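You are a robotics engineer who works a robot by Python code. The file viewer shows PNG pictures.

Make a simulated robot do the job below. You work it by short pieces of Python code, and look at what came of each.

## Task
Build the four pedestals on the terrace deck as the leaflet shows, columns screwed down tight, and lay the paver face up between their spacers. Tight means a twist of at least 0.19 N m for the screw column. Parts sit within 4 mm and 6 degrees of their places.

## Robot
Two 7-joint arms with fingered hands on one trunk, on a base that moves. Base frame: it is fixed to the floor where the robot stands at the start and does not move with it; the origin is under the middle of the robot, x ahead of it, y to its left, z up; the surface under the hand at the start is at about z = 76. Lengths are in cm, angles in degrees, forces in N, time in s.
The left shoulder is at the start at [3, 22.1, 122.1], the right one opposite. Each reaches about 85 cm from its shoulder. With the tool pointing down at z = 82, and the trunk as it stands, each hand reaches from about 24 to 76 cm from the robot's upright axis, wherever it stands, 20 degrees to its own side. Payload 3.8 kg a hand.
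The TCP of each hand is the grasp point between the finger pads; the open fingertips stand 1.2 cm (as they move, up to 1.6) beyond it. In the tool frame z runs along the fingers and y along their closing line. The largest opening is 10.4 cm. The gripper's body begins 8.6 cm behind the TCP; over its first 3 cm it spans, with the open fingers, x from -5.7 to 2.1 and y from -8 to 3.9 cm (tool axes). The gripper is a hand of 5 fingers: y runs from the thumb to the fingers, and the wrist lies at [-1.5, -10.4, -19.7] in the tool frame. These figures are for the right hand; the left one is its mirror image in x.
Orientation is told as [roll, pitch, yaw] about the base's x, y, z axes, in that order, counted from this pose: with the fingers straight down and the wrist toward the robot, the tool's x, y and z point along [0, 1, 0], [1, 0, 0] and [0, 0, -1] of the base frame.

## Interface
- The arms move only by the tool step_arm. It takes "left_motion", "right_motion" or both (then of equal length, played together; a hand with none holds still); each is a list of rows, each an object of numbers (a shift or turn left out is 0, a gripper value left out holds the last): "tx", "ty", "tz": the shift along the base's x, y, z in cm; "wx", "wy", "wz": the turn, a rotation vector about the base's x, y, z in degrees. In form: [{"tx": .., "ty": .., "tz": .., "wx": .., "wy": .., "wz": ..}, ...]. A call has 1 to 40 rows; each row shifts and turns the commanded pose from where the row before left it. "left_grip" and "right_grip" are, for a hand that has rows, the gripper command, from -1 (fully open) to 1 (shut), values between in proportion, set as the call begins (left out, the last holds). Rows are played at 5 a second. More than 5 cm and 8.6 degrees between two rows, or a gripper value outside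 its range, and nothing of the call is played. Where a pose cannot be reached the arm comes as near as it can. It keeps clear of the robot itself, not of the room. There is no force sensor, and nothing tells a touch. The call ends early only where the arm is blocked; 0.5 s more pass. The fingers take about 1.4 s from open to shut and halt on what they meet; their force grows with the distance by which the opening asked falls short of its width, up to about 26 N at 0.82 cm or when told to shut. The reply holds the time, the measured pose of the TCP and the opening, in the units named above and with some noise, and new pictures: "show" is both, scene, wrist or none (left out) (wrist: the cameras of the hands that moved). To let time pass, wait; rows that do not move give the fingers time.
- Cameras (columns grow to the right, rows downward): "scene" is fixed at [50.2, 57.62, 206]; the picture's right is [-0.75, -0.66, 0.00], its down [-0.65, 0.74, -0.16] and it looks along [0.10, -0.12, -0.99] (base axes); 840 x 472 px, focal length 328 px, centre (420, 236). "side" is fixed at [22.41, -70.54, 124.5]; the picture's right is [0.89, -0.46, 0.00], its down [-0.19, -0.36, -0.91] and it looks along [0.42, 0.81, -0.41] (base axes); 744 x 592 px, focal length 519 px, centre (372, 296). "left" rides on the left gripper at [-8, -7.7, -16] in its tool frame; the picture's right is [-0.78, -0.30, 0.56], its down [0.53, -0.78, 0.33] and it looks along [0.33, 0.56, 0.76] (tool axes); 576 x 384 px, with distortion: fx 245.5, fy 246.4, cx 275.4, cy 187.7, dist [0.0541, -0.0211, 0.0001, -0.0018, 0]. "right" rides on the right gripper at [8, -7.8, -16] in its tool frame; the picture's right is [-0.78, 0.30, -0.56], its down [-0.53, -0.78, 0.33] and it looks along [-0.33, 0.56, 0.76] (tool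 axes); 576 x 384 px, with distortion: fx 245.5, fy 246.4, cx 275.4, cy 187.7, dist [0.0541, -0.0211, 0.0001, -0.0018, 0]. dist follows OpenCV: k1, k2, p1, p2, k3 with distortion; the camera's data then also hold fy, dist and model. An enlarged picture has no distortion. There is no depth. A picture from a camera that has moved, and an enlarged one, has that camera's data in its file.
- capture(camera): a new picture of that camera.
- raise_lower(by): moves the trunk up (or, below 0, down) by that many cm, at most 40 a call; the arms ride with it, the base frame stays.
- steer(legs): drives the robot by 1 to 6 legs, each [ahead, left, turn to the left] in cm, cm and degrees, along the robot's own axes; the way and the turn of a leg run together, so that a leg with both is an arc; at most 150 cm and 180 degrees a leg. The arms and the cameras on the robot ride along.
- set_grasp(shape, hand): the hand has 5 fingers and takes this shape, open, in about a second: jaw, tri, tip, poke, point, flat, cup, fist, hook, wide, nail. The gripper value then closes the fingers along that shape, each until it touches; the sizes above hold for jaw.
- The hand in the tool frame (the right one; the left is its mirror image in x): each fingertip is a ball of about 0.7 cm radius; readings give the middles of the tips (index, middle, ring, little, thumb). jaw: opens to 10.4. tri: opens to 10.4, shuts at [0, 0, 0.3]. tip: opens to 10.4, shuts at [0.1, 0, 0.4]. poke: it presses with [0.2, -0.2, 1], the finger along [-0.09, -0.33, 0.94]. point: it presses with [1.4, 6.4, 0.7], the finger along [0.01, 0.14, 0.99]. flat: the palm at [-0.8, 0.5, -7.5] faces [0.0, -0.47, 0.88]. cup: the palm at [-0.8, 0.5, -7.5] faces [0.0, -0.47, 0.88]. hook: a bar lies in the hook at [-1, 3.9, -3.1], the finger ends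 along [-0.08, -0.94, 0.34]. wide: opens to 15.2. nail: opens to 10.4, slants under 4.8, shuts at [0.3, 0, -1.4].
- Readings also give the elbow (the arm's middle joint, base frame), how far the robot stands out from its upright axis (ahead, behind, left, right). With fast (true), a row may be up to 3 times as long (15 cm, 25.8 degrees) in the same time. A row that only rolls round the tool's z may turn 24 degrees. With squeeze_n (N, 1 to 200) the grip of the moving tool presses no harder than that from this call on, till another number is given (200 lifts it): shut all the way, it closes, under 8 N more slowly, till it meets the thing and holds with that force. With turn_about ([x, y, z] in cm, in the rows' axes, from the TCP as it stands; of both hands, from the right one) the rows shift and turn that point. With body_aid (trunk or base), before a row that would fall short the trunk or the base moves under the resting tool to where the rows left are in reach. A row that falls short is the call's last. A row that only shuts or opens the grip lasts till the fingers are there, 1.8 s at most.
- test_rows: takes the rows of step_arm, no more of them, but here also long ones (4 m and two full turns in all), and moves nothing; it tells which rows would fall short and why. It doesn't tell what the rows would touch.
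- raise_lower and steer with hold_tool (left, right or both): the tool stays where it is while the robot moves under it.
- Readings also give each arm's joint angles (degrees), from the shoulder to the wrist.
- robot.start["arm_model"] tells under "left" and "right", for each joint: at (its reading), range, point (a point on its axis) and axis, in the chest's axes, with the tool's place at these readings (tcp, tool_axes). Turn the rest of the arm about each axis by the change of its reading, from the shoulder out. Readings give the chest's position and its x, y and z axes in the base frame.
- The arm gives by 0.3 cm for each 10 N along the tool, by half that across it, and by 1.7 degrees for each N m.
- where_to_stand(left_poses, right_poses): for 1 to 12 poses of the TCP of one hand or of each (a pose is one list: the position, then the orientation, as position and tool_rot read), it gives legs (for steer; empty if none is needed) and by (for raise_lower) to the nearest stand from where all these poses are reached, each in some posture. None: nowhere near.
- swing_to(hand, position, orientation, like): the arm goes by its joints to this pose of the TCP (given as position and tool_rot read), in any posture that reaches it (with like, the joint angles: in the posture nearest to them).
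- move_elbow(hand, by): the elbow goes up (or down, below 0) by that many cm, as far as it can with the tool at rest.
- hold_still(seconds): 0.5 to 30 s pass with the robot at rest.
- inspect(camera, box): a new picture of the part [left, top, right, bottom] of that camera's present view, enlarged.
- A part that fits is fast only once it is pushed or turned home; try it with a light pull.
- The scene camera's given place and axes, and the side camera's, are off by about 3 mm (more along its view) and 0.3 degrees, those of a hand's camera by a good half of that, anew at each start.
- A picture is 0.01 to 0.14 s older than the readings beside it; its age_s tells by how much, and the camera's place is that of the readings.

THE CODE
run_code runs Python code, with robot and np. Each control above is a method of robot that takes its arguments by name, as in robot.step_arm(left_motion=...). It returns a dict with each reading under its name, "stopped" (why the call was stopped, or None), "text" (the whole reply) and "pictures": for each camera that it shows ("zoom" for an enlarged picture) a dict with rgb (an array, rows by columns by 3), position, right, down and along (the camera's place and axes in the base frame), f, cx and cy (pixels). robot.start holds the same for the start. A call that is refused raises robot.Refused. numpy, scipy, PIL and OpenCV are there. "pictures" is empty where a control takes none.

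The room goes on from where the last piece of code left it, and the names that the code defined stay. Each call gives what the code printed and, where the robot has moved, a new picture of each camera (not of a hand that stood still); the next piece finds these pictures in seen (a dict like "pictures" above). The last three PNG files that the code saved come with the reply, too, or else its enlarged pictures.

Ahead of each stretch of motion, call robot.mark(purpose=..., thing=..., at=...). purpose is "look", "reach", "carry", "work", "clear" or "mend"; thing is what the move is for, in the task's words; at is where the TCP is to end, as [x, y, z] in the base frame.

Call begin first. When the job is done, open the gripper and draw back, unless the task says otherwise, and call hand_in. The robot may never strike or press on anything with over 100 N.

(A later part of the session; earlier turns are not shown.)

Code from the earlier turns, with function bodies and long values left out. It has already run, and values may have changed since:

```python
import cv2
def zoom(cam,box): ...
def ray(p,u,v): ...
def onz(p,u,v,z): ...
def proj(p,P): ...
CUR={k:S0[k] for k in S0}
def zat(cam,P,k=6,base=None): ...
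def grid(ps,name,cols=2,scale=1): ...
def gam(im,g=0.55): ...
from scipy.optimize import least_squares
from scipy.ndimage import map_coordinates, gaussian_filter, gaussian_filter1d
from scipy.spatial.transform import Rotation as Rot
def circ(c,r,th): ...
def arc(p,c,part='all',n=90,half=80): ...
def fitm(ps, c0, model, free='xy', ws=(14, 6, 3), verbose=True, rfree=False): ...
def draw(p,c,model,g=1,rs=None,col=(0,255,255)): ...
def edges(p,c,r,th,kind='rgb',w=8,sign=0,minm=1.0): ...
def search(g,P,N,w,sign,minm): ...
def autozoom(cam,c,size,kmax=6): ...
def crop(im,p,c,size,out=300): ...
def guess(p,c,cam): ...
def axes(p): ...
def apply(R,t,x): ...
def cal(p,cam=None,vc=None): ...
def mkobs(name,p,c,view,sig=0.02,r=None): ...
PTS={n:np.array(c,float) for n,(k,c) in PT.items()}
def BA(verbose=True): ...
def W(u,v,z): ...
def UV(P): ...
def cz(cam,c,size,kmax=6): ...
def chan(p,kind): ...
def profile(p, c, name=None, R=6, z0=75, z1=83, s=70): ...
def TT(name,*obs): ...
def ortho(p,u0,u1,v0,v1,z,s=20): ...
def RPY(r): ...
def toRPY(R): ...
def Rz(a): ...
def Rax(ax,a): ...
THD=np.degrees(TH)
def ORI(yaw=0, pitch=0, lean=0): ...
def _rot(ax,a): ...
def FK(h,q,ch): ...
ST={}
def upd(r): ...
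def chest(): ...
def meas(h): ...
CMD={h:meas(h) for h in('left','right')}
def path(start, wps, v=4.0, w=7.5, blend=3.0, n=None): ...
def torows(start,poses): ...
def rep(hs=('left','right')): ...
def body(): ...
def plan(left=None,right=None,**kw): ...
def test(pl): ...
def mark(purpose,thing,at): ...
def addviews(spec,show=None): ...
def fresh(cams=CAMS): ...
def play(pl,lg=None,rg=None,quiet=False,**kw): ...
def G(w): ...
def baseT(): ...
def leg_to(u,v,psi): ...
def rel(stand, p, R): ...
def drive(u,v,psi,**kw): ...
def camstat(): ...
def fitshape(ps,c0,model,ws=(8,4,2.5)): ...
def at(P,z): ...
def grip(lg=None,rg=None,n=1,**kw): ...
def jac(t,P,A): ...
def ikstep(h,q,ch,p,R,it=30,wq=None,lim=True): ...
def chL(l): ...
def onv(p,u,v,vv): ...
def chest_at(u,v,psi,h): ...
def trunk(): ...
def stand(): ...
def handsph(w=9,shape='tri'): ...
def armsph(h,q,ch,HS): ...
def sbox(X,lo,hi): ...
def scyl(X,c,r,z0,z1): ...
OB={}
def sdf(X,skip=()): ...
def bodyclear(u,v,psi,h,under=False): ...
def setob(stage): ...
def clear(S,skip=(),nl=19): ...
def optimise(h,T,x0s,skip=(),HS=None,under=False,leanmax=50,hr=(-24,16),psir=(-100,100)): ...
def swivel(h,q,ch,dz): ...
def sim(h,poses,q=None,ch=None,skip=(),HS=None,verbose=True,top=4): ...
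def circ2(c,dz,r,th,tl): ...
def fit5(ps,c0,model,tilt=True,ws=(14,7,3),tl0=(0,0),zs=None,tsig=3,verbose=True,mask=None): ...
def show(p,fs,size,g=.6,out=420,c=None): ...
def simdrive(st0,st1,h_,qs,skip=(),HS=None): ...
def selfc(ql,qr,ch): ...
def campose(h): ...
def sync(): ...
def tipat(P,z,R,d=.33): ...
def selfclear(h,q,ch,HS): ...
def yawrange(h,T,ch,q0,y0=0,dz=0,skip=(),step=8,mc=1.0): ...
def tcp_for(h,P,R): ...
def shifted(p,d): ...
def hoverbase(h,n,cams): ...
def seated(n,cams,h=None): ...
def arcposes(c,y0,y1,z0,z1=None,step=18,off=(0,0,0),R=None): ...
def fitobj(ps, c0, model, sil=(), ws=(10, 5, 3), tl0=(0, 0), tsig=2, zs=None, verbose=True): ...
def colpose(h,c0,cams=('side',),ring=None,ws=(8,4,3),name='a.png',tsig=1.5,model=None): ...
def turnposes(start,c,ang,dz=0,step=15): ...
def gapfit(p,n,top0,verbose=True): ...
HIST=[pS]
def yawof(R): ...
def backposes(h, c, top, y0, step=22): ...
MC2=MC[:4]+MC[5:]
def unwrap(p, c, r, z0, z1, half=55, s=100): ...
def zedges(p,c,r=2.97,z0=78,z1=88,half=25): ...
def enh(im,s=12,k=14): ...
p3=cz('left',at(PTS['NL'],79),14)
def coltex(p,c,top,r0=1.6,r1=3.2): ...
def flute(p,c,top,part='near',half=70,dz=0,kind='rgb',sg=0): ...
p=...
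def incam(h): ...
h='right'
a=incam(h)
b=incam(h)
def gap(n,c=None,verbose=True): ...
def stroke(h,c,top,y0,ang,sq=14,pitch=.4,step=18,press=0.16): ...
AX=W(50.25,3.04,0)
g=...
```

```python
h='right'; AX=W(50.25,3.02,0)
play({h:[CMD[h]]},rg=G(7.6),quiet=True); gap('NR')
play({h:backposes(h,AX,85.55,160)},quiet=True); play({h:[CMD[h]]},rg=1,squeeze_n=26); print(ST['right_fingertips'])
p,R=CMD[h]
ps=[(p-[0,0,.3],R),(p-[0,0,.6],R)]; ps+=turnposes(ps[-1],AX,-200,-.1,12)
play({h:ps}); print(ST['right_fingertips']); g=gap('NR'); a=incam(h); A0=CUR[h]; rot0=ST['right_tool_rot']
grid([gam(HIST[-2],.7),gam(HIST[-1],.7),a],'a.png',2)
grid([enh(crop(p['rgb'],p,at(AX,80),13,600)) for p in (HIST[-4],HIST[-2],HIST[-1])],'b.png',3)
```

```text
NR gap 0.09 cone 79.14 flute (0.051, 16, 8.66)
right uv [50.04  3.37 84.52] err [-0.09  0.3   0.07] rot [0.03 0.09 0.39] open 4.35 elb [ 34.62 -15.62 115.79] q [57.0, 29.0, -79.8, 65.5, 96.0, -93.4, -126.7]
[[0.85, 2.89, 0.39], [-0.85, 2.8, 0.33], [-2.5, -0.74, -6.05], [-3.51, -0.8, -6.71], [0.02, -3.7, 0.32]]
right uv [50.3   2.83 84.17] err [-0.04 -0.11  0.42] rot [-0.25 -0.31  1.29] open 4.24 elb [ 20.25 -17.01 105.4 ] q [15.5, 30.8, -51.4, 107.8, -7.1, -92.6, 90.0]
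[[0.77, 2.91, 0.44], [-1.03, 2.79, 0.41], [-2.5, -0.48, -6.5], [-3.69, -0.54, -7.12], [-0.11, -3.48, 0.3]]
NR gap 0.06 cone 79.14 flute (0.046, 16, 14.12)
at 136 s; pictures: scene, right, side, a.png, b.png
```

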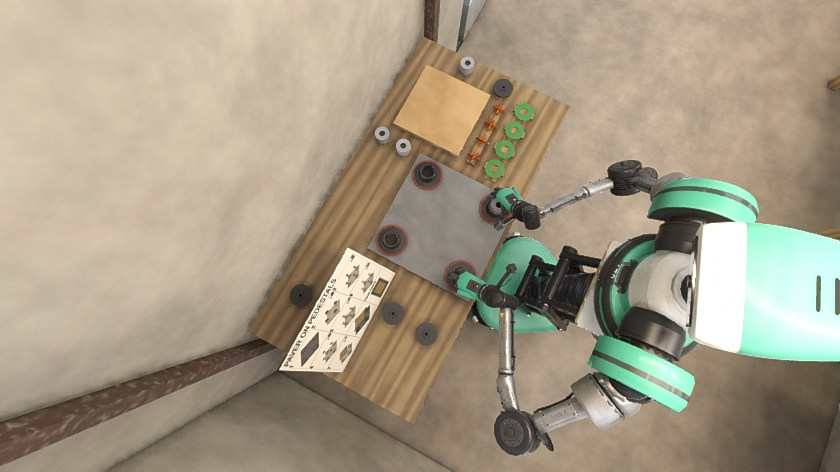

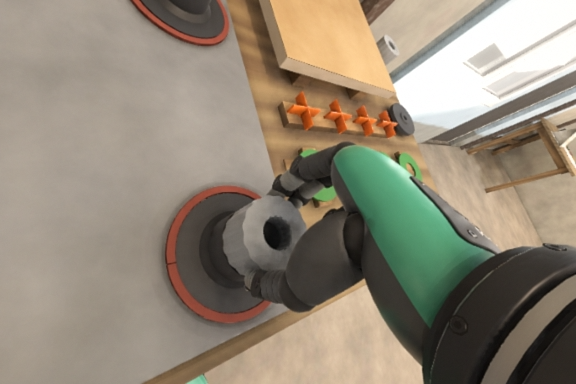

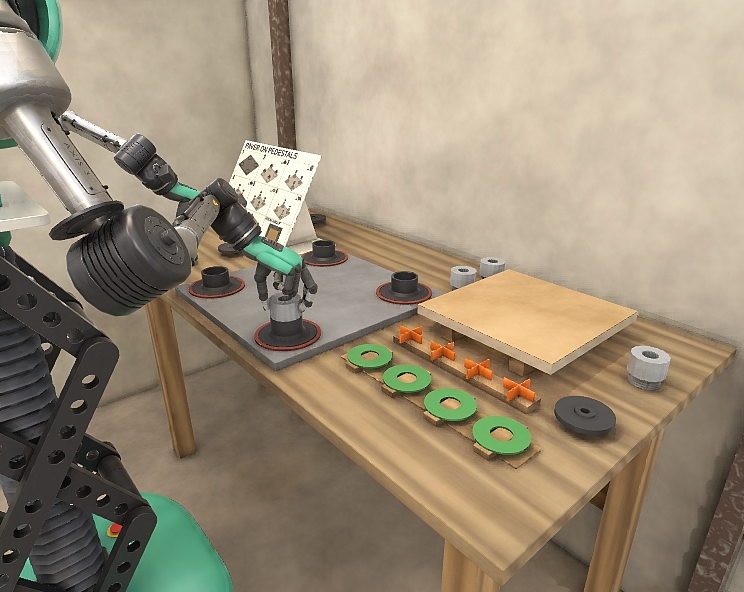

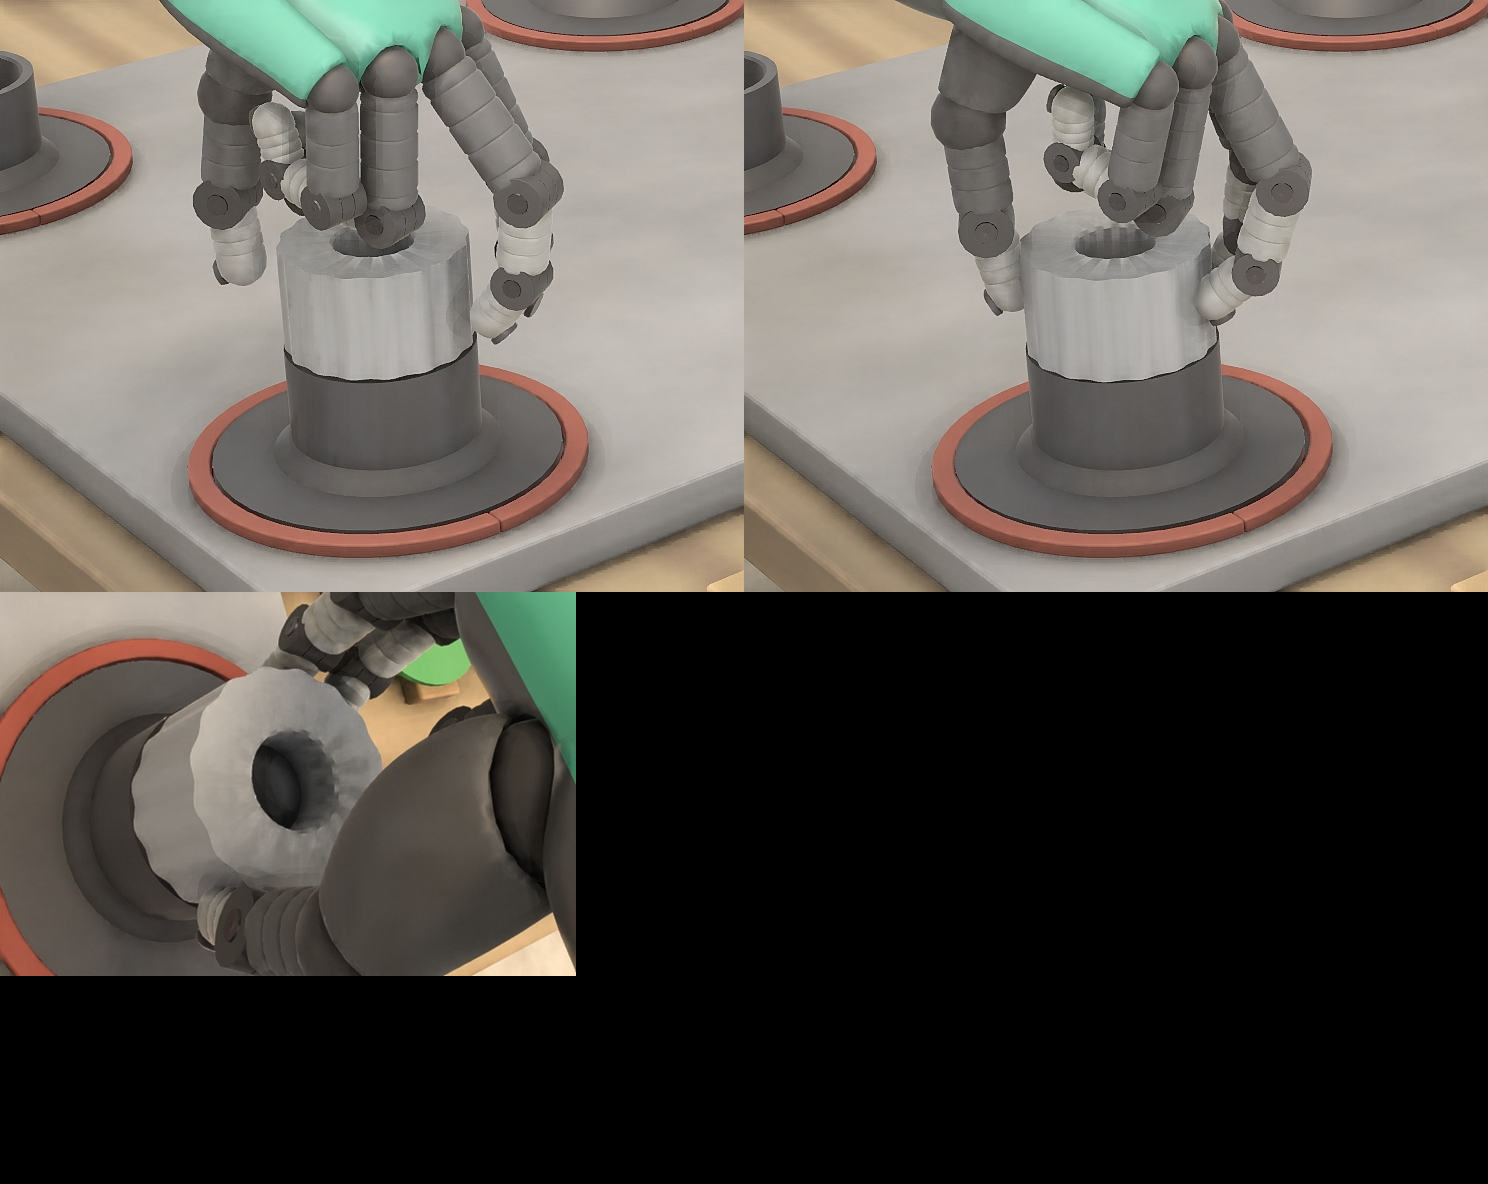

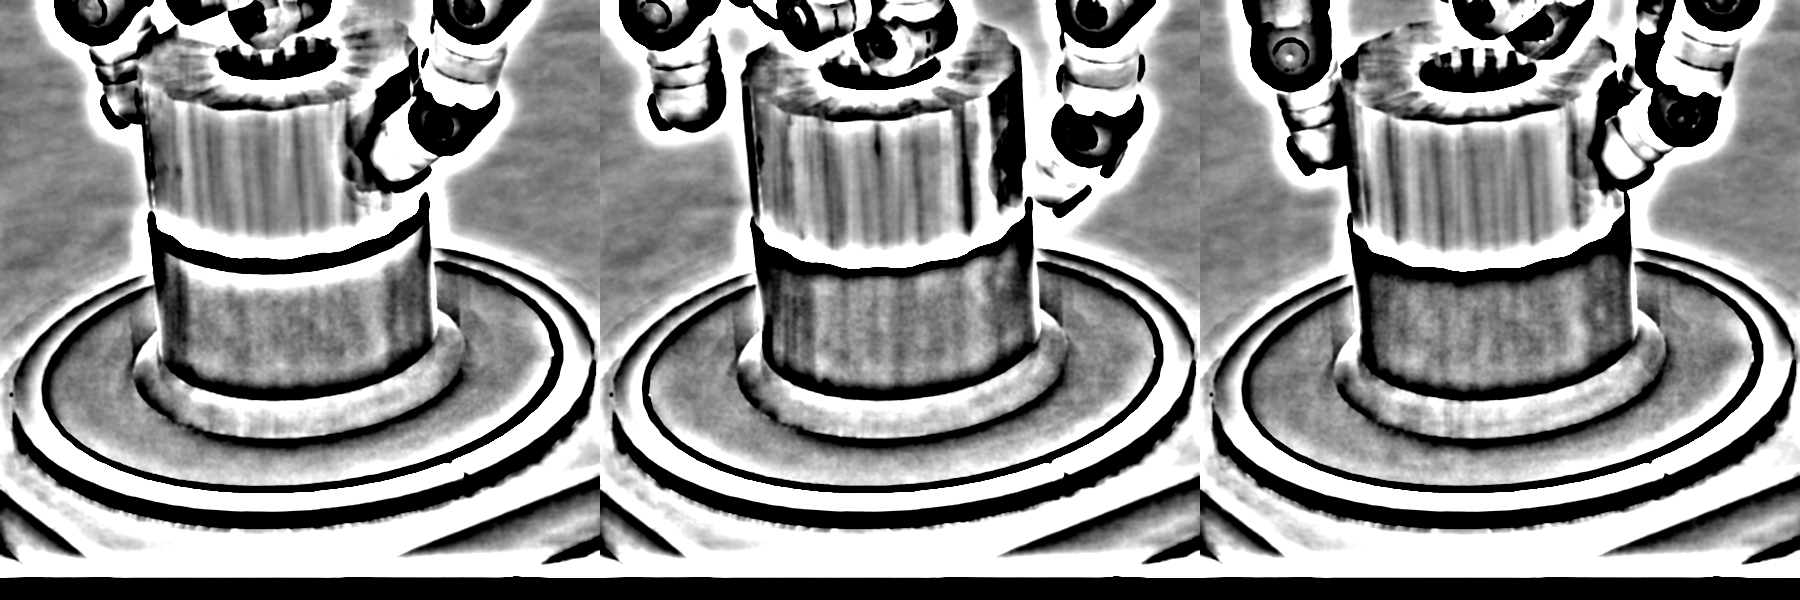

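```python
def springback(h,n):
    r0=meas(h)[1]; fresh([h]); A0=CUR[h]
    play({h:[CMD[h]]},**{('lg' if h=='left' else 'rg'):G(8.2)}); r1=meas(h)[1]; fresh([h]); A1=CUR[h]
    a=np.degrees(Rot.from_matrix(r0@r1.T).as_rotvec())[2]; b=np.degrees(Rot.from_matrix(axes(A0)@axes(A1).T).as_rotvec())[2]
    # picture based: track table features
    g0=cv2.cvtColor(A0['rgb'],cv2.COLOR_RGB2GRAY); g1=cv2.cvtColor(A1['rgb'],cv2.COLOR_RGB2GRAY)
    P0=cv2.goodFeaturesToTrack(g0,400,.005,6); P1,st,_=cv2.calcOpticalFlowPyrLK(g0,g1,P0,None,winSize=(15,15),maxLevel=2)
    c0=cal(A0,h); X=[];U=[]
    for p,q,s in zip(P0[:,0],P1[:,0],st[:,0]):
        o,d=ray(c0,p[0]+.5,p[1]+.5)
        if not s or d[2]>-.25 or np.linalg.norm(p-q)<.25: continue
        x=o+d*(78-o[2])/d[2]; u=UV(x)
        if 42<u[0]<112 and -53<u[1]<89 and np.linalg.norm(x[:2]-PTS[n][:2])>5.5: X.append(x); U.append(q+.5)
    X=np.array(X);U=np.array(U); Rc=axes(c0)
    def res(x):
        q=dict(c0); q['right'],q['down'],q['along']=(Rot.from_rotvec(x[:3]).as_matrix()@Rc).T; q['position']=c0['position']+x[3:]; return (proj(q,X)-U).ravel()
    s=least_squares(res,np.zeros(6),loss='cauchy',f_scale=.3)
    print('spring-back deg: reading %.2f camera %.2f picture %.2f (%d pts, med %.2f)'%(a,b,-np.degrees(s.x[2]),len(X),np.median(abs(s.fun))),'-> %.2f N m'%(a/1.7),'shift',UV(s.x[3:]))
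    return a/1.7
mark('clear','screw column',CMD['right'][0]+[0,0,5])
springback('right','NR'); gap('NR')
f=colpose('right',at(AX,85.5),ring='NR',ws=(10,5,3),model=MC2)
```

```text
right uv [50.29  3.34 83.8 ] err [-0.06  0.4   0.05] rot [-0.05 -0.22  0.49] open 8.17 elb [ 19.83 -16.7  105.32] q [15.3, 30.1, -51.6, 107.0, -7.5, -92.6, 91.1]
spring-back deg: reading 0.80 camera 0.81 picture 0.99 (195 pts, med 0.45) -> 0.47 N m shift [ 0.24  0.33 -0.38]
NR gap 0.05 cone 79.13 flute (0.047, 16, 13.9)
uv [50.22  3.15 85.49] tilt [-0.02 -0.02] inl 396 499
at 137 s; pictures: scene, right, side, a.png
```

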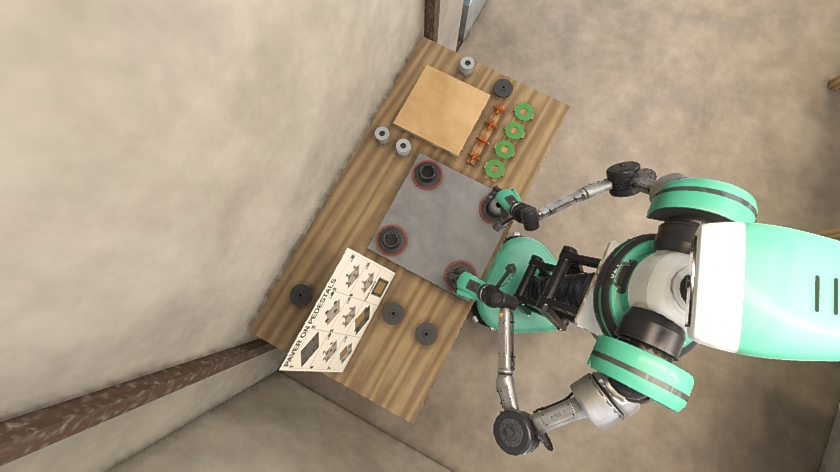

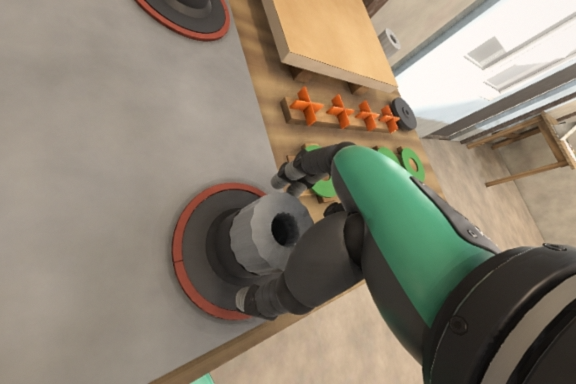

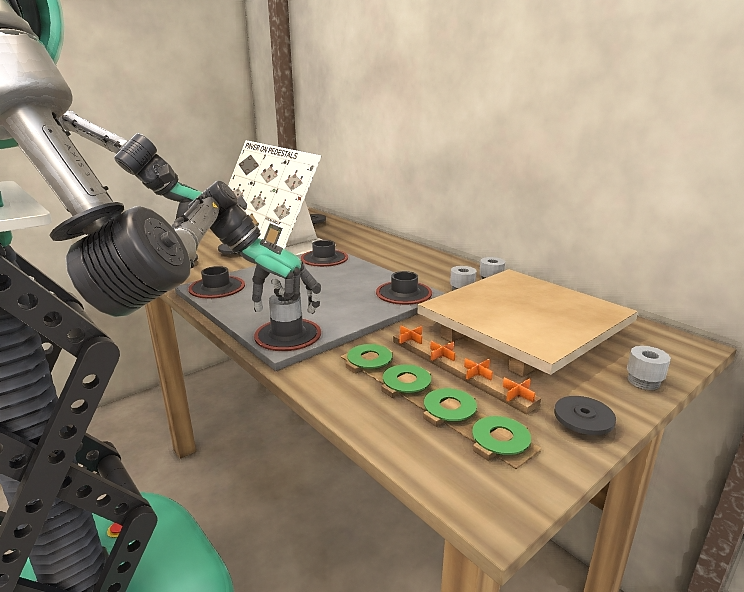

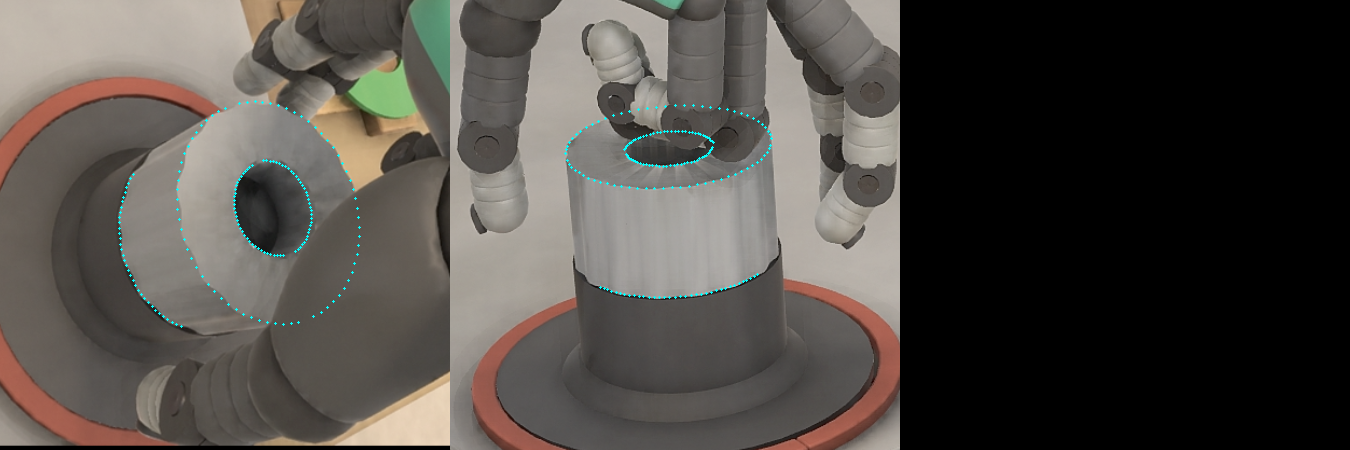

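```python
def chest_at(u,v,psi,h):
    b=np.radians(4-0.775*h if h<0 else max(0,4-.37*h)); Rb=Rz(psi+THD); A=Rb@Rot.from_euler('y',b).as_matrix()
    return W(u,v,0)+Rb@np.array([-3.05,-.15,93.15+h])+A@np.array([0,0,29.3]),A
print(chest_at(*stand(),trunk())[0],chest()[0])
OB['NR']=(UV(PTS['NR']),3.2,77,85.5); OB.pop('c1',None)
qr=np.array([50,35,-65,80,30,-60,25.]); ql=qr.copy()
for st in[(21,18,0,0),(21,18,0,-5),(21,18,0,5),(23,18,0,5),(19,18,20,0),(19,18,-20,0),(21,8,0,0),(21,28,0,0)]:
    ch=chest_at(*st); print(st,bodyclear(*st)[0].round(1))
    for h,n in(('right','FR'),('left','FL'),('right','FL'),('left','NL')):
        o=[yawrange(h,at(PTS[n],85.2),ch,qr,y0=20 if h=='right' else -20,dz=dz,skip=(n,),mc=1.5) for dz in(0,6)]
        print('   ',h,n,[None if a is None else (a[0],int(a[1][2])) for a in o])
```

```text
[  3.55  19.54 130.45] [  3.33  19.47 130.48]
(21, 18, 0, 0) 5.0
    right FR [([(84, 'self'), (-100, 'j6')], 107), ([(92, 'j4'), (-100, 'j6')], 113)]
    left FL [([(100, 'j6'), (-84, 'self')], 107), ([(100, 'j6'), (-84, 'leaf')], 113)]
    right FL [([(60, 'j2'), (4, 'j2')], 109), ([(60, 'j2'), (4, 'j2')], 115)]
    left NL [None, None]
(21, 18, 0, -5) 4.2
    right FR [([(84, 'self'), (-68, 'j6')], 102), ([(92, 'self'), (-76, 'j6')], 108)]
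    left FL [([(84, 'j6'), (-84, 'self')], 103), ([(76, 'j6'), (-84, 'leaf')], 108)]
    right FL [([(76, 'j2'), (-12, 'j2')], 103), ([(76, 'j2'), (-12, 'j2')], 109)]
    left NL [None, None]
(21, 18, 0, 5) 5.0
    right FR [([(84, 'j4'), (-84, 'j2')], 111), ([(84, 'j4'), (-84, 'j2')], 117)]
    left FL [([(84, 'j2'), (-76, 'j4')], 111), ([(84, 'j2'), (-76, 'j4')], 117)]
    right FL [None, None]
    left NL [None, None]
(23, 18, 0, 5) 3.0
    right FR [([(92, 'j4'), (-92, 'j2')], 110), ([(92, 'j4'), (-92, 'j4')], 116)]
    left FL [([(92, 'j2'), (-84, 'leaf')], 111), ([(92, 'j4'), (-84, 'leaf')], 116)]
    right FL [([(52, 'j2'), (12, 'j2')], 113), ([(52, 'j2'), (12, 'j2')], 119)]
    left NL [None, None]
(19, 18, 20, 0) 3.0
    right FR [([(92, 'self'), (-84, 'j6')], 112), ([(132, 'j4'), (-116, 'j6')], 118)]
    left FL [([(44, 'j2'), (-36, 'j4')], 109), ([(44, 'j2'), (-36, 'j2')], 115)]
    right FL [([(92, 'j4'), (-44, 'j2')], 106), ([(92, 'j4'), (-44, 'j2')], 112)]
    left NL [None, None]
(19, 18, -20, 0) 3.0
    right FR [([(36, 'j4'), (-44, 'j2')], 109), ([(36, 'j4'), (-44, 'j2')], 115)]
    left FL [([(76, 'j6'), (-84, 'leaf')], 112), ([(124, 'j6'), (-84, 'leaf')], 118)]
    right FL [None, None]
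    left NL [None, None]
(21, 8, 0, 0) 5.0
    right FR [([(92, 'j4'), (-76, 'j2')], 105), ([(92, 'j4'), (-76, 'j2')], 111)]
    left FL [([(108, 'j4'), (-76, 'self')], 109), ([(108, 'j4'), (-84, 'j4')], 115)]
    right FL [None, None]
    left NL [None, None]
(21, 28, 0, 0) 5.0
    right FR [([(76, 'self'), (-108, 'j4')], 109), ([(84, 'j4'), (-108, 'j4')], 115)]
    left FL [([(76, 'j2'), (-84, 'leaf')], 106), ([(76, 'j2'), (-84, 'leaf')], 111)]
    right FL [([(84, 'j2'), (-44, 'j2')], 106), ([(84, 'j2'), (-44, 'j2')], 112)]
    left NL [None, None]
at 137 s; pictures: none, as the robot has not moved
```

```python
def simtrunk(h,q,st,h0,h1,pose=None,skip=(),HS=None):
    p,R=pose or FK(h,q,chest_at(*st,h0))[:2]; worst={}; HS=handsph(9) if HS is None else HS; em=0
    for hh in np.linspace(h0,h1,15):
        ch=chest_at(*st,hh); q,e,P=ikstep(h,q,ch,p,R); em=max(e,em)
        for k,d in clear(armsph(h,q,ch,HS)[0],skip).items():
            if k not in worst or d.min()<worst[k][0]: worst[k]=(round(float(d.min()),1),int(d.argmin()))
    print('trunk',h,'err %.1f'%em,q.round(0),UV(P[3]).round(0),sorted(worst.items(),key=lambda a:a[1][0])[:3]); return q
s1=(19,-15,-20); ch1=chest_at(*s1,-20); sC=stand()
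# transit poses, given at the present stand
trn={'right':(W(69,-4,92),ORI(15)),'left':(W(66,30,93),ORI(0))}
pl=plan(right=[(CMD['right'][0]+[0,0,5],None),trn['right']],left=[(W(52,34,92),None),trn['left']])
q1={h:sim(h,pl[h],skip=('NR',)) for h in pl}
for dz in(0,6):
    q2=dict(q1); q2['right']=swivel('right',q1['right'],chest(),dz) if dz else q1['right']
    q2={h:simtrunk(h,q2[h],sC,8,-20) for h in q2}
    simdrive(sC,s1,-20,q2)
    for h,n,yaw in(('left','c3',-8),('right','c4',-10)):
        s=FK(h,q2[h],ch1)[:2]; print(UV(s[0])); g=tipat(PTS[n],80.2,ORI(yaw))
        sim(h,path(s,[(g+W(-3,0,7),ORI(yaw)),(g+[0,0,3.5],None),(g,None)],v=3),q2[h],ch1,skip=(n,))
```

```text
left err 0.0 q [ 64.  37. -84.  90.  35. -61.  65.] margin 20 j4 el [ 34.  56. 119.] [('NL', (6.8, 33, 0)), ('FL', (11.8, 37, 9)), ('deck', (15.6, 27, 0)), ('leaf', (15.6, 43, 9))]
right err 0.0 q [ 42.  40. -47.  80.  45. -53.  15.] margin 17 j6 el [ 29. -21. 114.] [('FR', (10.2, 33, 9)), ('paver', (10.6, 37, 8)), ('deck', (11.5, 27, 0)), ('table', (13.7, 27, 0))]
trunk left err 0.0 [ 102.   43.  -59.  115.   61. -100.   61.] [44. 59. 98.] [('FL', (11.7, 37)), ('NL', (12.7, 29)), ('h3', (13.3, 6))]
trunk right err 0.0 [ 79.  48. -30. 110.  61. -97.  24.] [ 40. -25.  91.] [('table', (8.6, 5)), ('FR', (10.2, 33)), ('paver', (10.7, 37))]
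drive [-0.1  6.6  3.3 79.6] [('l:NR', (7.6, 1, np.float64(1.0))), ('r:table', (8.6, 5, np.float64(0.0))), ('r:paver', (9.4, 33, np.float64(0.14))), ('l:NL', (9.5, 6, np.float64(0.5)))]
[ 75.38 -23.19  93.02]
left err 0.0 q [ 96.  43. -60.  53.  58. -65.  19.] margin 15 j6 el [64. 11. 96.] [('c2', (1.1, 29, 14)), ('wall', (1.3, 36, 13)), ('paver', (5.7, 28, 14)), ('NR', (6.7, 1, 14))]
[ 66.52 -56.15  92.02]
right err 0.0 q [ 90.  12. -50.  60.  39. -74.  25.] margin 18 j6 el [ 46. -53.  92.] [('paver', (6.6, 28, 10)), ('table', (8.6, 27, 10)), ('wall', (17.9, 32, 9)), ('c2', (35.6, 24, 10))]
trunk left err 0.0 [ 102.   43.  -59.  115.   61. -100.   61.] [44. 59. 98.] [('FL', (11.7, 37)), ('NL', (12.7, 29)), ('h3', (13.3, 6))]
trunk right err 0.0 [ 97.  60. -54. 110.  73. -83.  30.] [ 38. -28.  98.] [('FR', (10.2, 33)), ('paver', (10.7, 37)), ('NR', (13.8, 29))]
drive [-0.1  6.6  3.3 79.6] [('l:NR', (7.6, 1, np.float64(1.0))), ('r:paver', (9.4, 33, np.float64(0.14))), ('l:NL', (9.5, 6, np.float64(0.5))), ('l:FR', (10.0, 37, np.float64(0.5)))]
[ 75.38 -23.19  93.02]
left err 0.0 q [ 96.  43. -60.  53.  58. -65.  19.] margin 15 j6 el [64. 11. 96.] [('c2', (1.1, 29, 14)), ('wall', (1.3, 36, 13)), ('paver', (5.7, 28, 14)), ('NR', (6.7, 1, 14))]
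[ 66.52 -56.15  92.02]
right err 0.0 q [ 99.  17. -68.  60.  53. -68.  31.] margin 31 j6 el [ 46. -55.  95.] [('paver', (6.6, 28, 10)), ('table', (8.6, 27, 10)), ('wall', (17.9, 32, 9)), ('c2', (35.6, 24, 10))]
at 137 s; pictures: none, as the robot has not moved
```

```python
def safe(pl,skip=(),HS=None,mc=1.0,top=3):
    good=True
    for h in pl:
        sim(h,pl[h],skip=skip,HS=HS.get(h) if isinstance(HS,dict) else HS,top=top); good&=min(v[0] for v in sim.last['worst'].values())>mc and sim.last['err']<.15
    return good
def lift(by,**kw):
    r=robot.raise_lower(by=by,hold_tool='both'); upd(r)
    if r['stopped']: print('STOPPED',r['stopped'])
    body(); return r
mark('reach','screw columns',at(PTS['c3'],80.5))
pl=plan(right=[(CMD['right'][0]+[0,0,5],None),(W(72,4,91),ORI(10))],left=[(W(52,37,92),None),(W(64,43,92),ORI(0))])
assert safe(pl,skip=('NR',))
play(pl,lg=G(8),rg=G(8.6)); lift(-28); rep()
assert min(ST['left_elbow'][2],ST['right_elbow'][2])>88
simdrive(stand(),s1,-20,{h:ST[h+'_joint angles'] for h in CMD})
drive(*s1)
gl=tipat(PTS['c3'],80.2,ORI(-25)); gr=tipat(PTS['c4'],80.2,ORI(-5))
pl=plan(left=[(gl+W(-4,0,7.5),ORI(-25)),(gl+[0,0,5],None)],right=[(gr+W(-4,0,7.5),ORI(-5)),(gr+[0,0,5],None)],v=3.5)
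if safe(pl,skip=('c3','c4'),HS=handsph(8)): play(pl)
fresh(); addviews(dict(left='c3',right='c4'),'a.png')
```

```text
left err 0.0 q [ 63.  56. -85.  96.  40. -49.  58.] margin 20 j4 el [ 28.  63. 122.] [('NL', (6.8, 33, 0)), ('leaf', (10.5, 37, 8)), ('wedge', (10.5, 37, 8))]
right err 0.0 q [ 47.  25. -50.  70.  33. -56.  26.] margin 17 j6 el [ 33. -14. 113.] [('FR', (7.9, 37, 8)), ('deck', (11.6, 27, 0)), ('paver', (13.5, 37, 5))]
left uv [64.12 43.09 92.13] err [0.12 0.09 0.13] rot [ 0.1  -0.1   0.19] open 8.06 elb [ 28.17  62.82 121.8 ] q [62.5, 56.3, -84.4, 96.0, 40.0, -48.9, 57.4]
right uv [71.98  4.26 90.89] err [-0.02  0.26 -0.11] rot [ 0.21 -0.06  0.09] open 8.43 elb [ 32.51 -14.21 112.39] q [45.8, 24.9, -49.2, 70.8, 32.0, -56.0, 25.2]
base uv [10.5  18.34] head 0.09 chest [ 17.11  18.16 100.58] bow 19.6 [-9.5, 36.2] [69.2, 37.6, 56.1, 43.8] t 145.1
left uv [64.17 42.96 92.09] err [ 0.17 -0.04  0.09] rot [ 0.1  -0.2   0.19] open 8.06 elb [32.91 66.63 99.52] q [103.1, 70.4, -59.9, 122.0, 72.3, -87.3, 48.2]
right uv [71.86  4.23 90.93] err [-0.14  0.23 -0.07] rot [ 0.04 -0.2   0.59] open 8.43 elb [ 44.64 -17.79  89.67] q [81.8, 31.7, -34.8, 104.3, 46.3, -101.6, 31.4]
drive [-0.1  6.6  3.3 79.6] [('r:table', (7.2, 5, np.float64(0.79))), ('r:FR', (8.1, 37, np.float64(0.0))), ('l:NR', (8.6, 0, np.float64(1.0))), ('r:paver', (8.6, 33, np.float64(0.79)))]
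base uv [ 19.12 -14.97] head -20.21 chest [ 25.23 -17.13 100.69] bow 19.5 [-9.4, 36.2] [69.2, 37.6, 56.2, 43.7] t 147.4
left uv [ 77.92 -10.02  92.12] err [-0.08 -0.03  0.04] rot [ 0.02  0.05 -0.02] open 8.06 elb [56.95 22.97 99.3 ] q [102.9, 70.4, -60.0, 122.0, 72.2, -87.1, 48.2]
right uv [ 72.01 -49.08  90.95] err [ 0.01 -0.01  0.08] rot [ 0.02  0.01 -0.06] open 8.43 elb [ 39.02 -60.53  89.59] q [81.6, 31.7, -34.8, 104.3, 46.3, -101.5, 31.4]
left err 0.0 q [105.  42. -63.  44.  74. -67.  -6.] margin 24 j4 el [64. 11. 99.] [('wall', (2.0, 35, 9)), ('c2', (4.1, 29, 9)), ('paver', (6.0, 33, 7))]
right err 0.0 q [ 94.  10. -44.  57.  40. -79.  16.] margin 14 j6 el [ 47. -52.  94.] [('paver', (8.1, 33, 9)), ('table', (8.2, 5, 1)), ('wall', (18.4, 32, 9))]
left uv [104.62  -3.06  85.56] err [ 0.   -0.1   0.03] rot [0.08 0.18 0.19] open 8.06 elb [64.58 10.66 98.39] q [104.3, 41.8, -61.9, 44.4, 72.9, -67.2, -5.9]
right uv [ 88.03 -47.26  85.5 ] err [ 0.01  0.02 -0.03] rot [ 0.01  0.1  -0.01] open 8.43 elb [ 47.08 -51.87  93.15] q [93.6, 9.9, -43.1, 57.7, 39.5, -79.1, 15.4]
c3 left [ 0.06 -0.09] 54 90 0.66 True
c4 right [ 0.01 -0.06] 56 90 0.76 True
at 150 s; pictures: scene, right, left, side, a.png
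```

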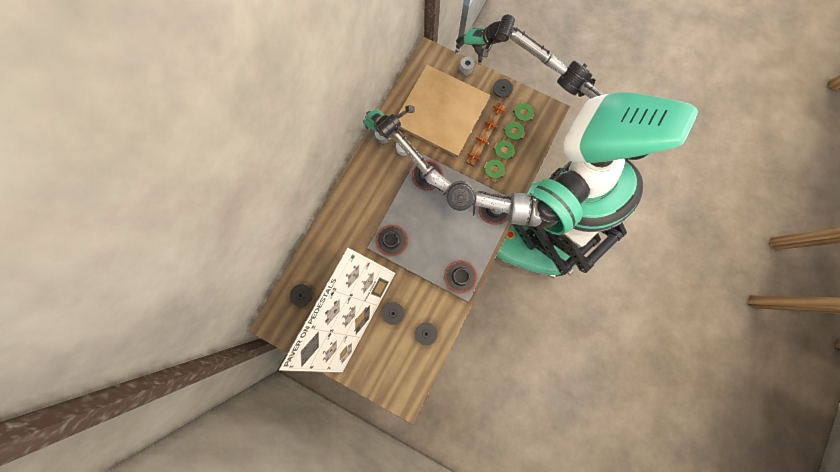

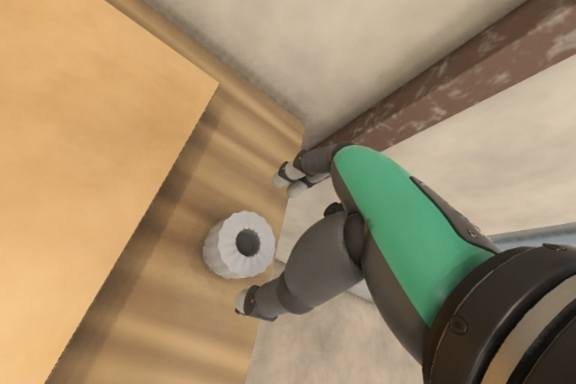

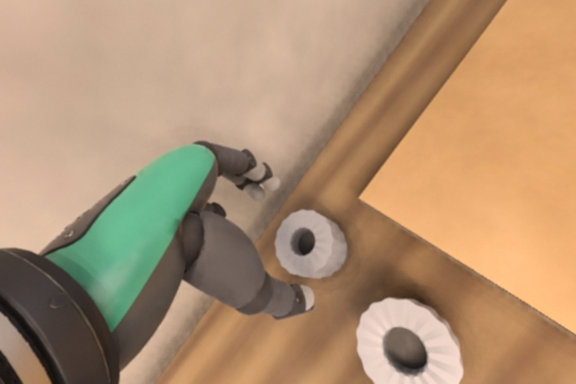

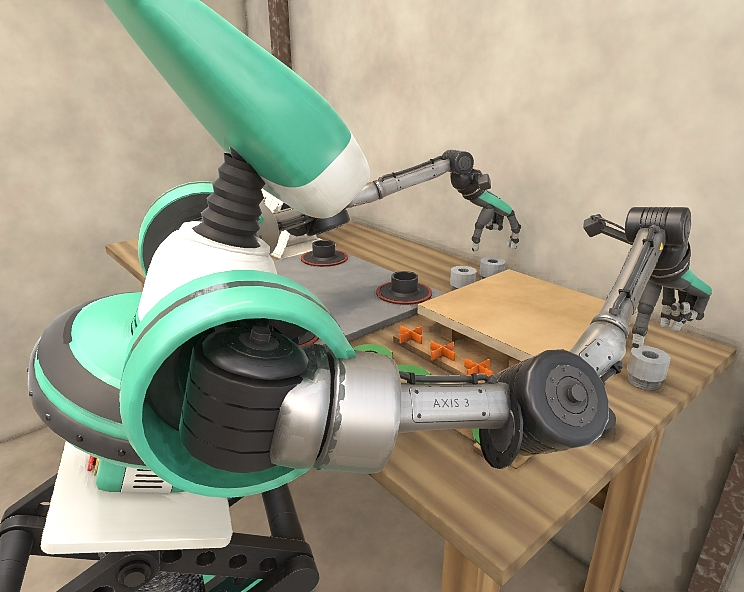

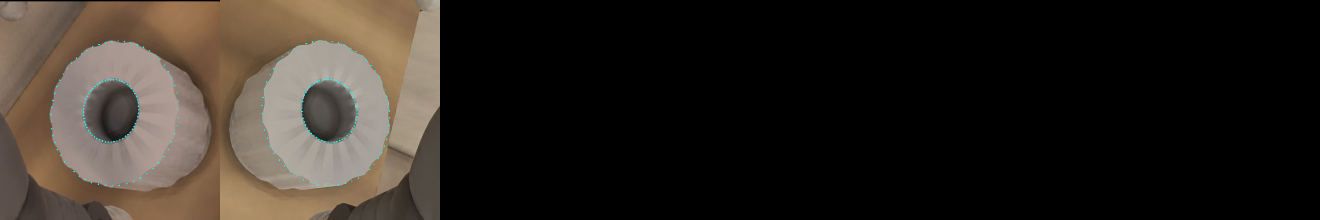

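```python
gl=at(PTS['c3'],80.45)+.15*CMD['left'][1][:,1]; gr=at(PTS['c4'],80.45)+.15*CMD['right'][1][:,1]
play(plan(left=[(gl,None)],right=[(gr,None)],v=2))
grip(1,1,squeeze_n=14)
assert 4.3<ST['left_opening']<6 and 4.3<ST['right_opening']<6
for n in('c3','c4'): OB.pop(n)
HC=np.vstack([handsph(5.2),[[0,0,1.2,3]]])
s2=(21,18,0)
mark('carry','screw columns',at(PTS['FR'],86))
pl=plan(left=[(gl+[0,0,8.5],None),rel(s2,W(78,32,91),ORI(10))],right=[(gr+[0,0,8.5],None),rel(s2,W(79,1,91),ORI(20))],v=3.5)
assert safe(pl,HS=HC,mc=.6)
play(pl); simdrive(stand(),s2,-20,{h:ST[h+'_joint angles'] for h in CMD},HS=HC)
for h in CMD:
    q=simtrunk(h,ST[h+'_joint angles'],s2,-20,0,HS=HC)
```

```text
left uv [104.66  -3.27  80.45] err [-0.09 -0.25  0.  ] rot [0.04 0.09 0.19] open 8.06 elb [64.27 10.94 96.12] q [98.6, 42.2, -61.3, 45.7, 72.5, -62.2, -5.5]
right uv [ 88.06 -47.32  80.35] err [-0.11 -0.03 -0.1 ] rot [ 0.12  0.19 -0.01] open 8.43 elb [ 46.15 -51.86  90.76] q [88.6, 10.5, -43.9, 58.4, 37.8, -74.7, 15.6]
left uv [104.69  -3.27  80.4 ] err [-0.07 -0.24 -0.05] rot [0.04 0.09 0.19] open 5.2 elb [64.23 11.15 95.99] q [98.6, 42.1, -61.3, 45.4, 72.5, -62.2, -5.7]
right uv [ 88.08 -47.33  80.38] err [-0.1  -0.03 -0.07] rot [ 0.12  0.19 -0.01] open 5.4 elb [ 46.15 -51.86  90.76] q [88.6, 10.4, -43.9, 58.3, 37.8, -74.7, 15.6]
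left tips [[-0.89, 3.15, 0.36], [0.94, 3.16, 0.37], [2.49, -0.73, -5.59], [3.75, -0.83, -6.22], [0.04, -3.61, 0.28]]
right tips [[0.92, 3.45, 0.43], [-0.85, 3.58, 0.37], [-2.53, -0.64, -5.51], [-3.67, -0.8, -6.22], [-0.02, -3.5, 0.24]]
left err 0.0 q [ 106.   45.  -66.  114.   59. -100.   69.] margin 14 j6 el [64. 12. 99.] [('wall', (2.6, 43, 1)), ('paver', (3.0, 46, 0)), ('c2', (3.5, 29, 0))]
right err 0.0 q [  76.   38.  -27.  111.   55. -102.   22.] margin 13 j6 el [ 35. -62.  88.] [('paver', (5.5, 46, 0)), ('table', (7.3, 46, 0)), ('wall', (19.3, 31, 1))]
left uv [ 77.53 -21.41  90.94] err [ 0.08  0.09 -0.06] rot [ 0.3  -0.05  0.1 ] open 4.83 elb [63.76 12.51 99.06] q [105.8, 45.6, -66.7, 113.9, 59.3, -99.5, 68.9]
right uv [ 67.75 -51.08  90.98] err [ 0.07 -0.13 -0.02] rot [-0.2 -0.1 -0.3] open 4.93 elb [ 35.03 -62.53  88.61] q [76.1, 39.0, -28.0, 111.2, 55.5, -100.3, 22.9]
drive [-0.3  4.8  3.3 80. ] [('l:FR', (4.7, 46, np.float64(0.43))), ('l:FL', (4.7, 46, np.float64(1.0))), ('r:FR', (4.8, 46, np.float64(1.0))), ('l:paver', (5.2, 46, np.float64(0.21)))]
trunk left err 0.0 [ 77.  40. -87.  96.  40. -71.  74.] [ 47.  57. 115.] [('FL', (4.7, 46)), ('leaf', (6.7, 43)), ('wedge', (13.9, 42))]
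trunk right err 0.0 [ 45.  37. -41.  92.  43. -67.  15.] [ 42. -20. 105.] [('FR', (4.8, 46)), ('table', (6.2, 5)), ('paver', (9.5, 46))]
at 157 s; pictures: scene, right, left, side
```

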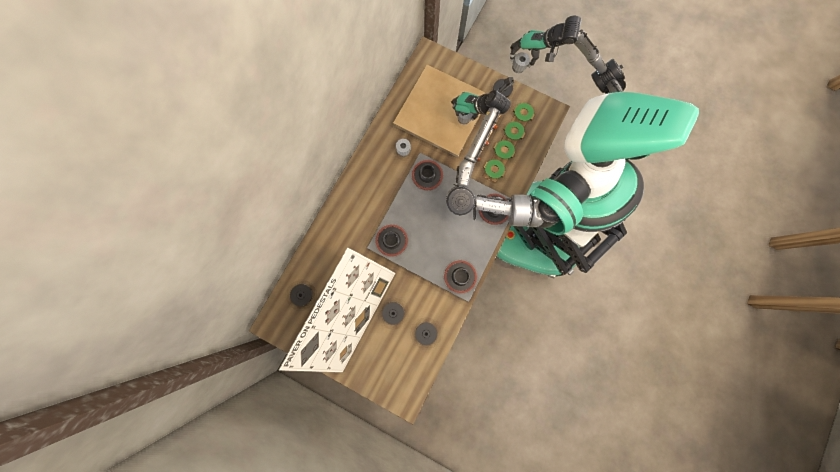

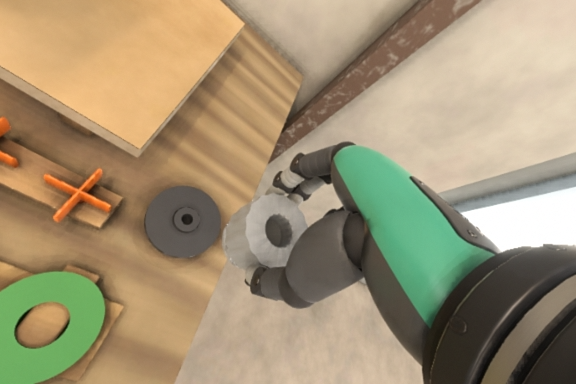

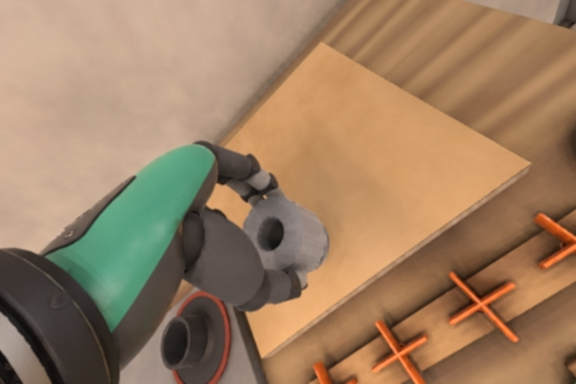

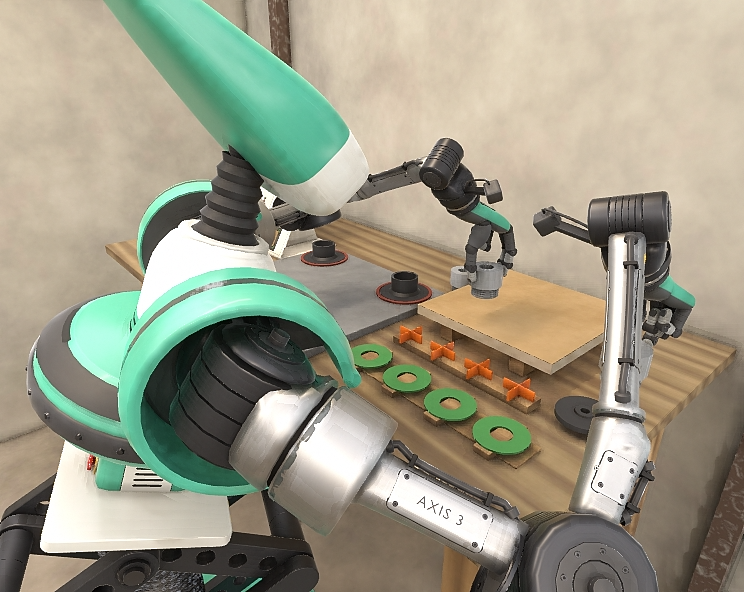

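```python
fresh(); BP={}
MTOP=[(3.7,2.54,'all','log',1),(3.72,3.0,'near','log',-1,60)]
for n in('FR','FL','NL'):
    pp=[cz(c,at(PTS[n],80),15) for c in(('scene','side') if n!='NL' else ('scene',))]
    fb=fitobj(pp,at(PTS[n],78.33),MTOP,ws=(5,3,2),tsig=.01,zs=.03); BP[n]=fb['c']; print(n,UV(fb['c']-PTS[n]))
drive(*s2)
if stand()[0]<22.3: lift(20); rep()
```

```text
uv [80.7   2.88 78.37] tilt [-0.  0.] inl 256 300
FR [ 0.02 -0.1   0.01]
uv [80.62 33.45 78.36] tilt [-0.  0.] inl 245 300
FL [-0.09  0.04  0.  ]
uv [50.22 33.4  78.35] tilt [-0.  0.] inl 148 150
NL [-0.07 -0.05 -0.01]
base uv [20.69 18.52] head 0.19 chest [ 27.55  18.29 100.77] bow 19.5 [-9.5, 36.2] [65.2, 36.4, 48.5, 47.2] t 159.4
left uv [78.12 32.23 90.87] err [-0.02  0.08  0.02] rot [-0.08  0.   -0.06] open 4.82 elb [53.68 59.86 99.14] q [105.6, 45.8, -66.5, 113.8, 59.6, -99.2, 68.8]
right uv [79.07  1.02 91.02] err [-0.05 -0.05 -0.03] rot [0.01 0.04 0.  ] open 4.93 elb [ 52.59 -21.02  88.86] q [76.2, 38.9, -28.1, 111.1, 55.6, -100.5, 23.0]
base uv [20.69 18.48] head 0.19 chest [ 19.9   18.22 122.36] bow 4.1 [-29.5, 16.2] [65.1, 36.4, 45.7, 46.3] t 162.9
left uv [78.09 31.99 90.7 ] err [-0.05 -0.16 -0.15] rot [-0.08  0.   -0.06] open 4.82 elb [ 47.16  57.14 114.93] q [76.4, 40.7, -86.3, 96.0, 40.5, -70.3, 73.8]
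right uv [78.98  0.94 90.93] err [-0.14 -0.13 -0.12] rot [0.07 0.17 0.  ] open 4.94 elb [ 41.55 -20.08 105.14] q [45.0, 37.3, -40.8, 92.5, 43.2, -67.1, 15.3]
at 163 s; pictures: scene, right, left, side, 441_zoom.png, 442_zoom.png, 443_zoom.png
```

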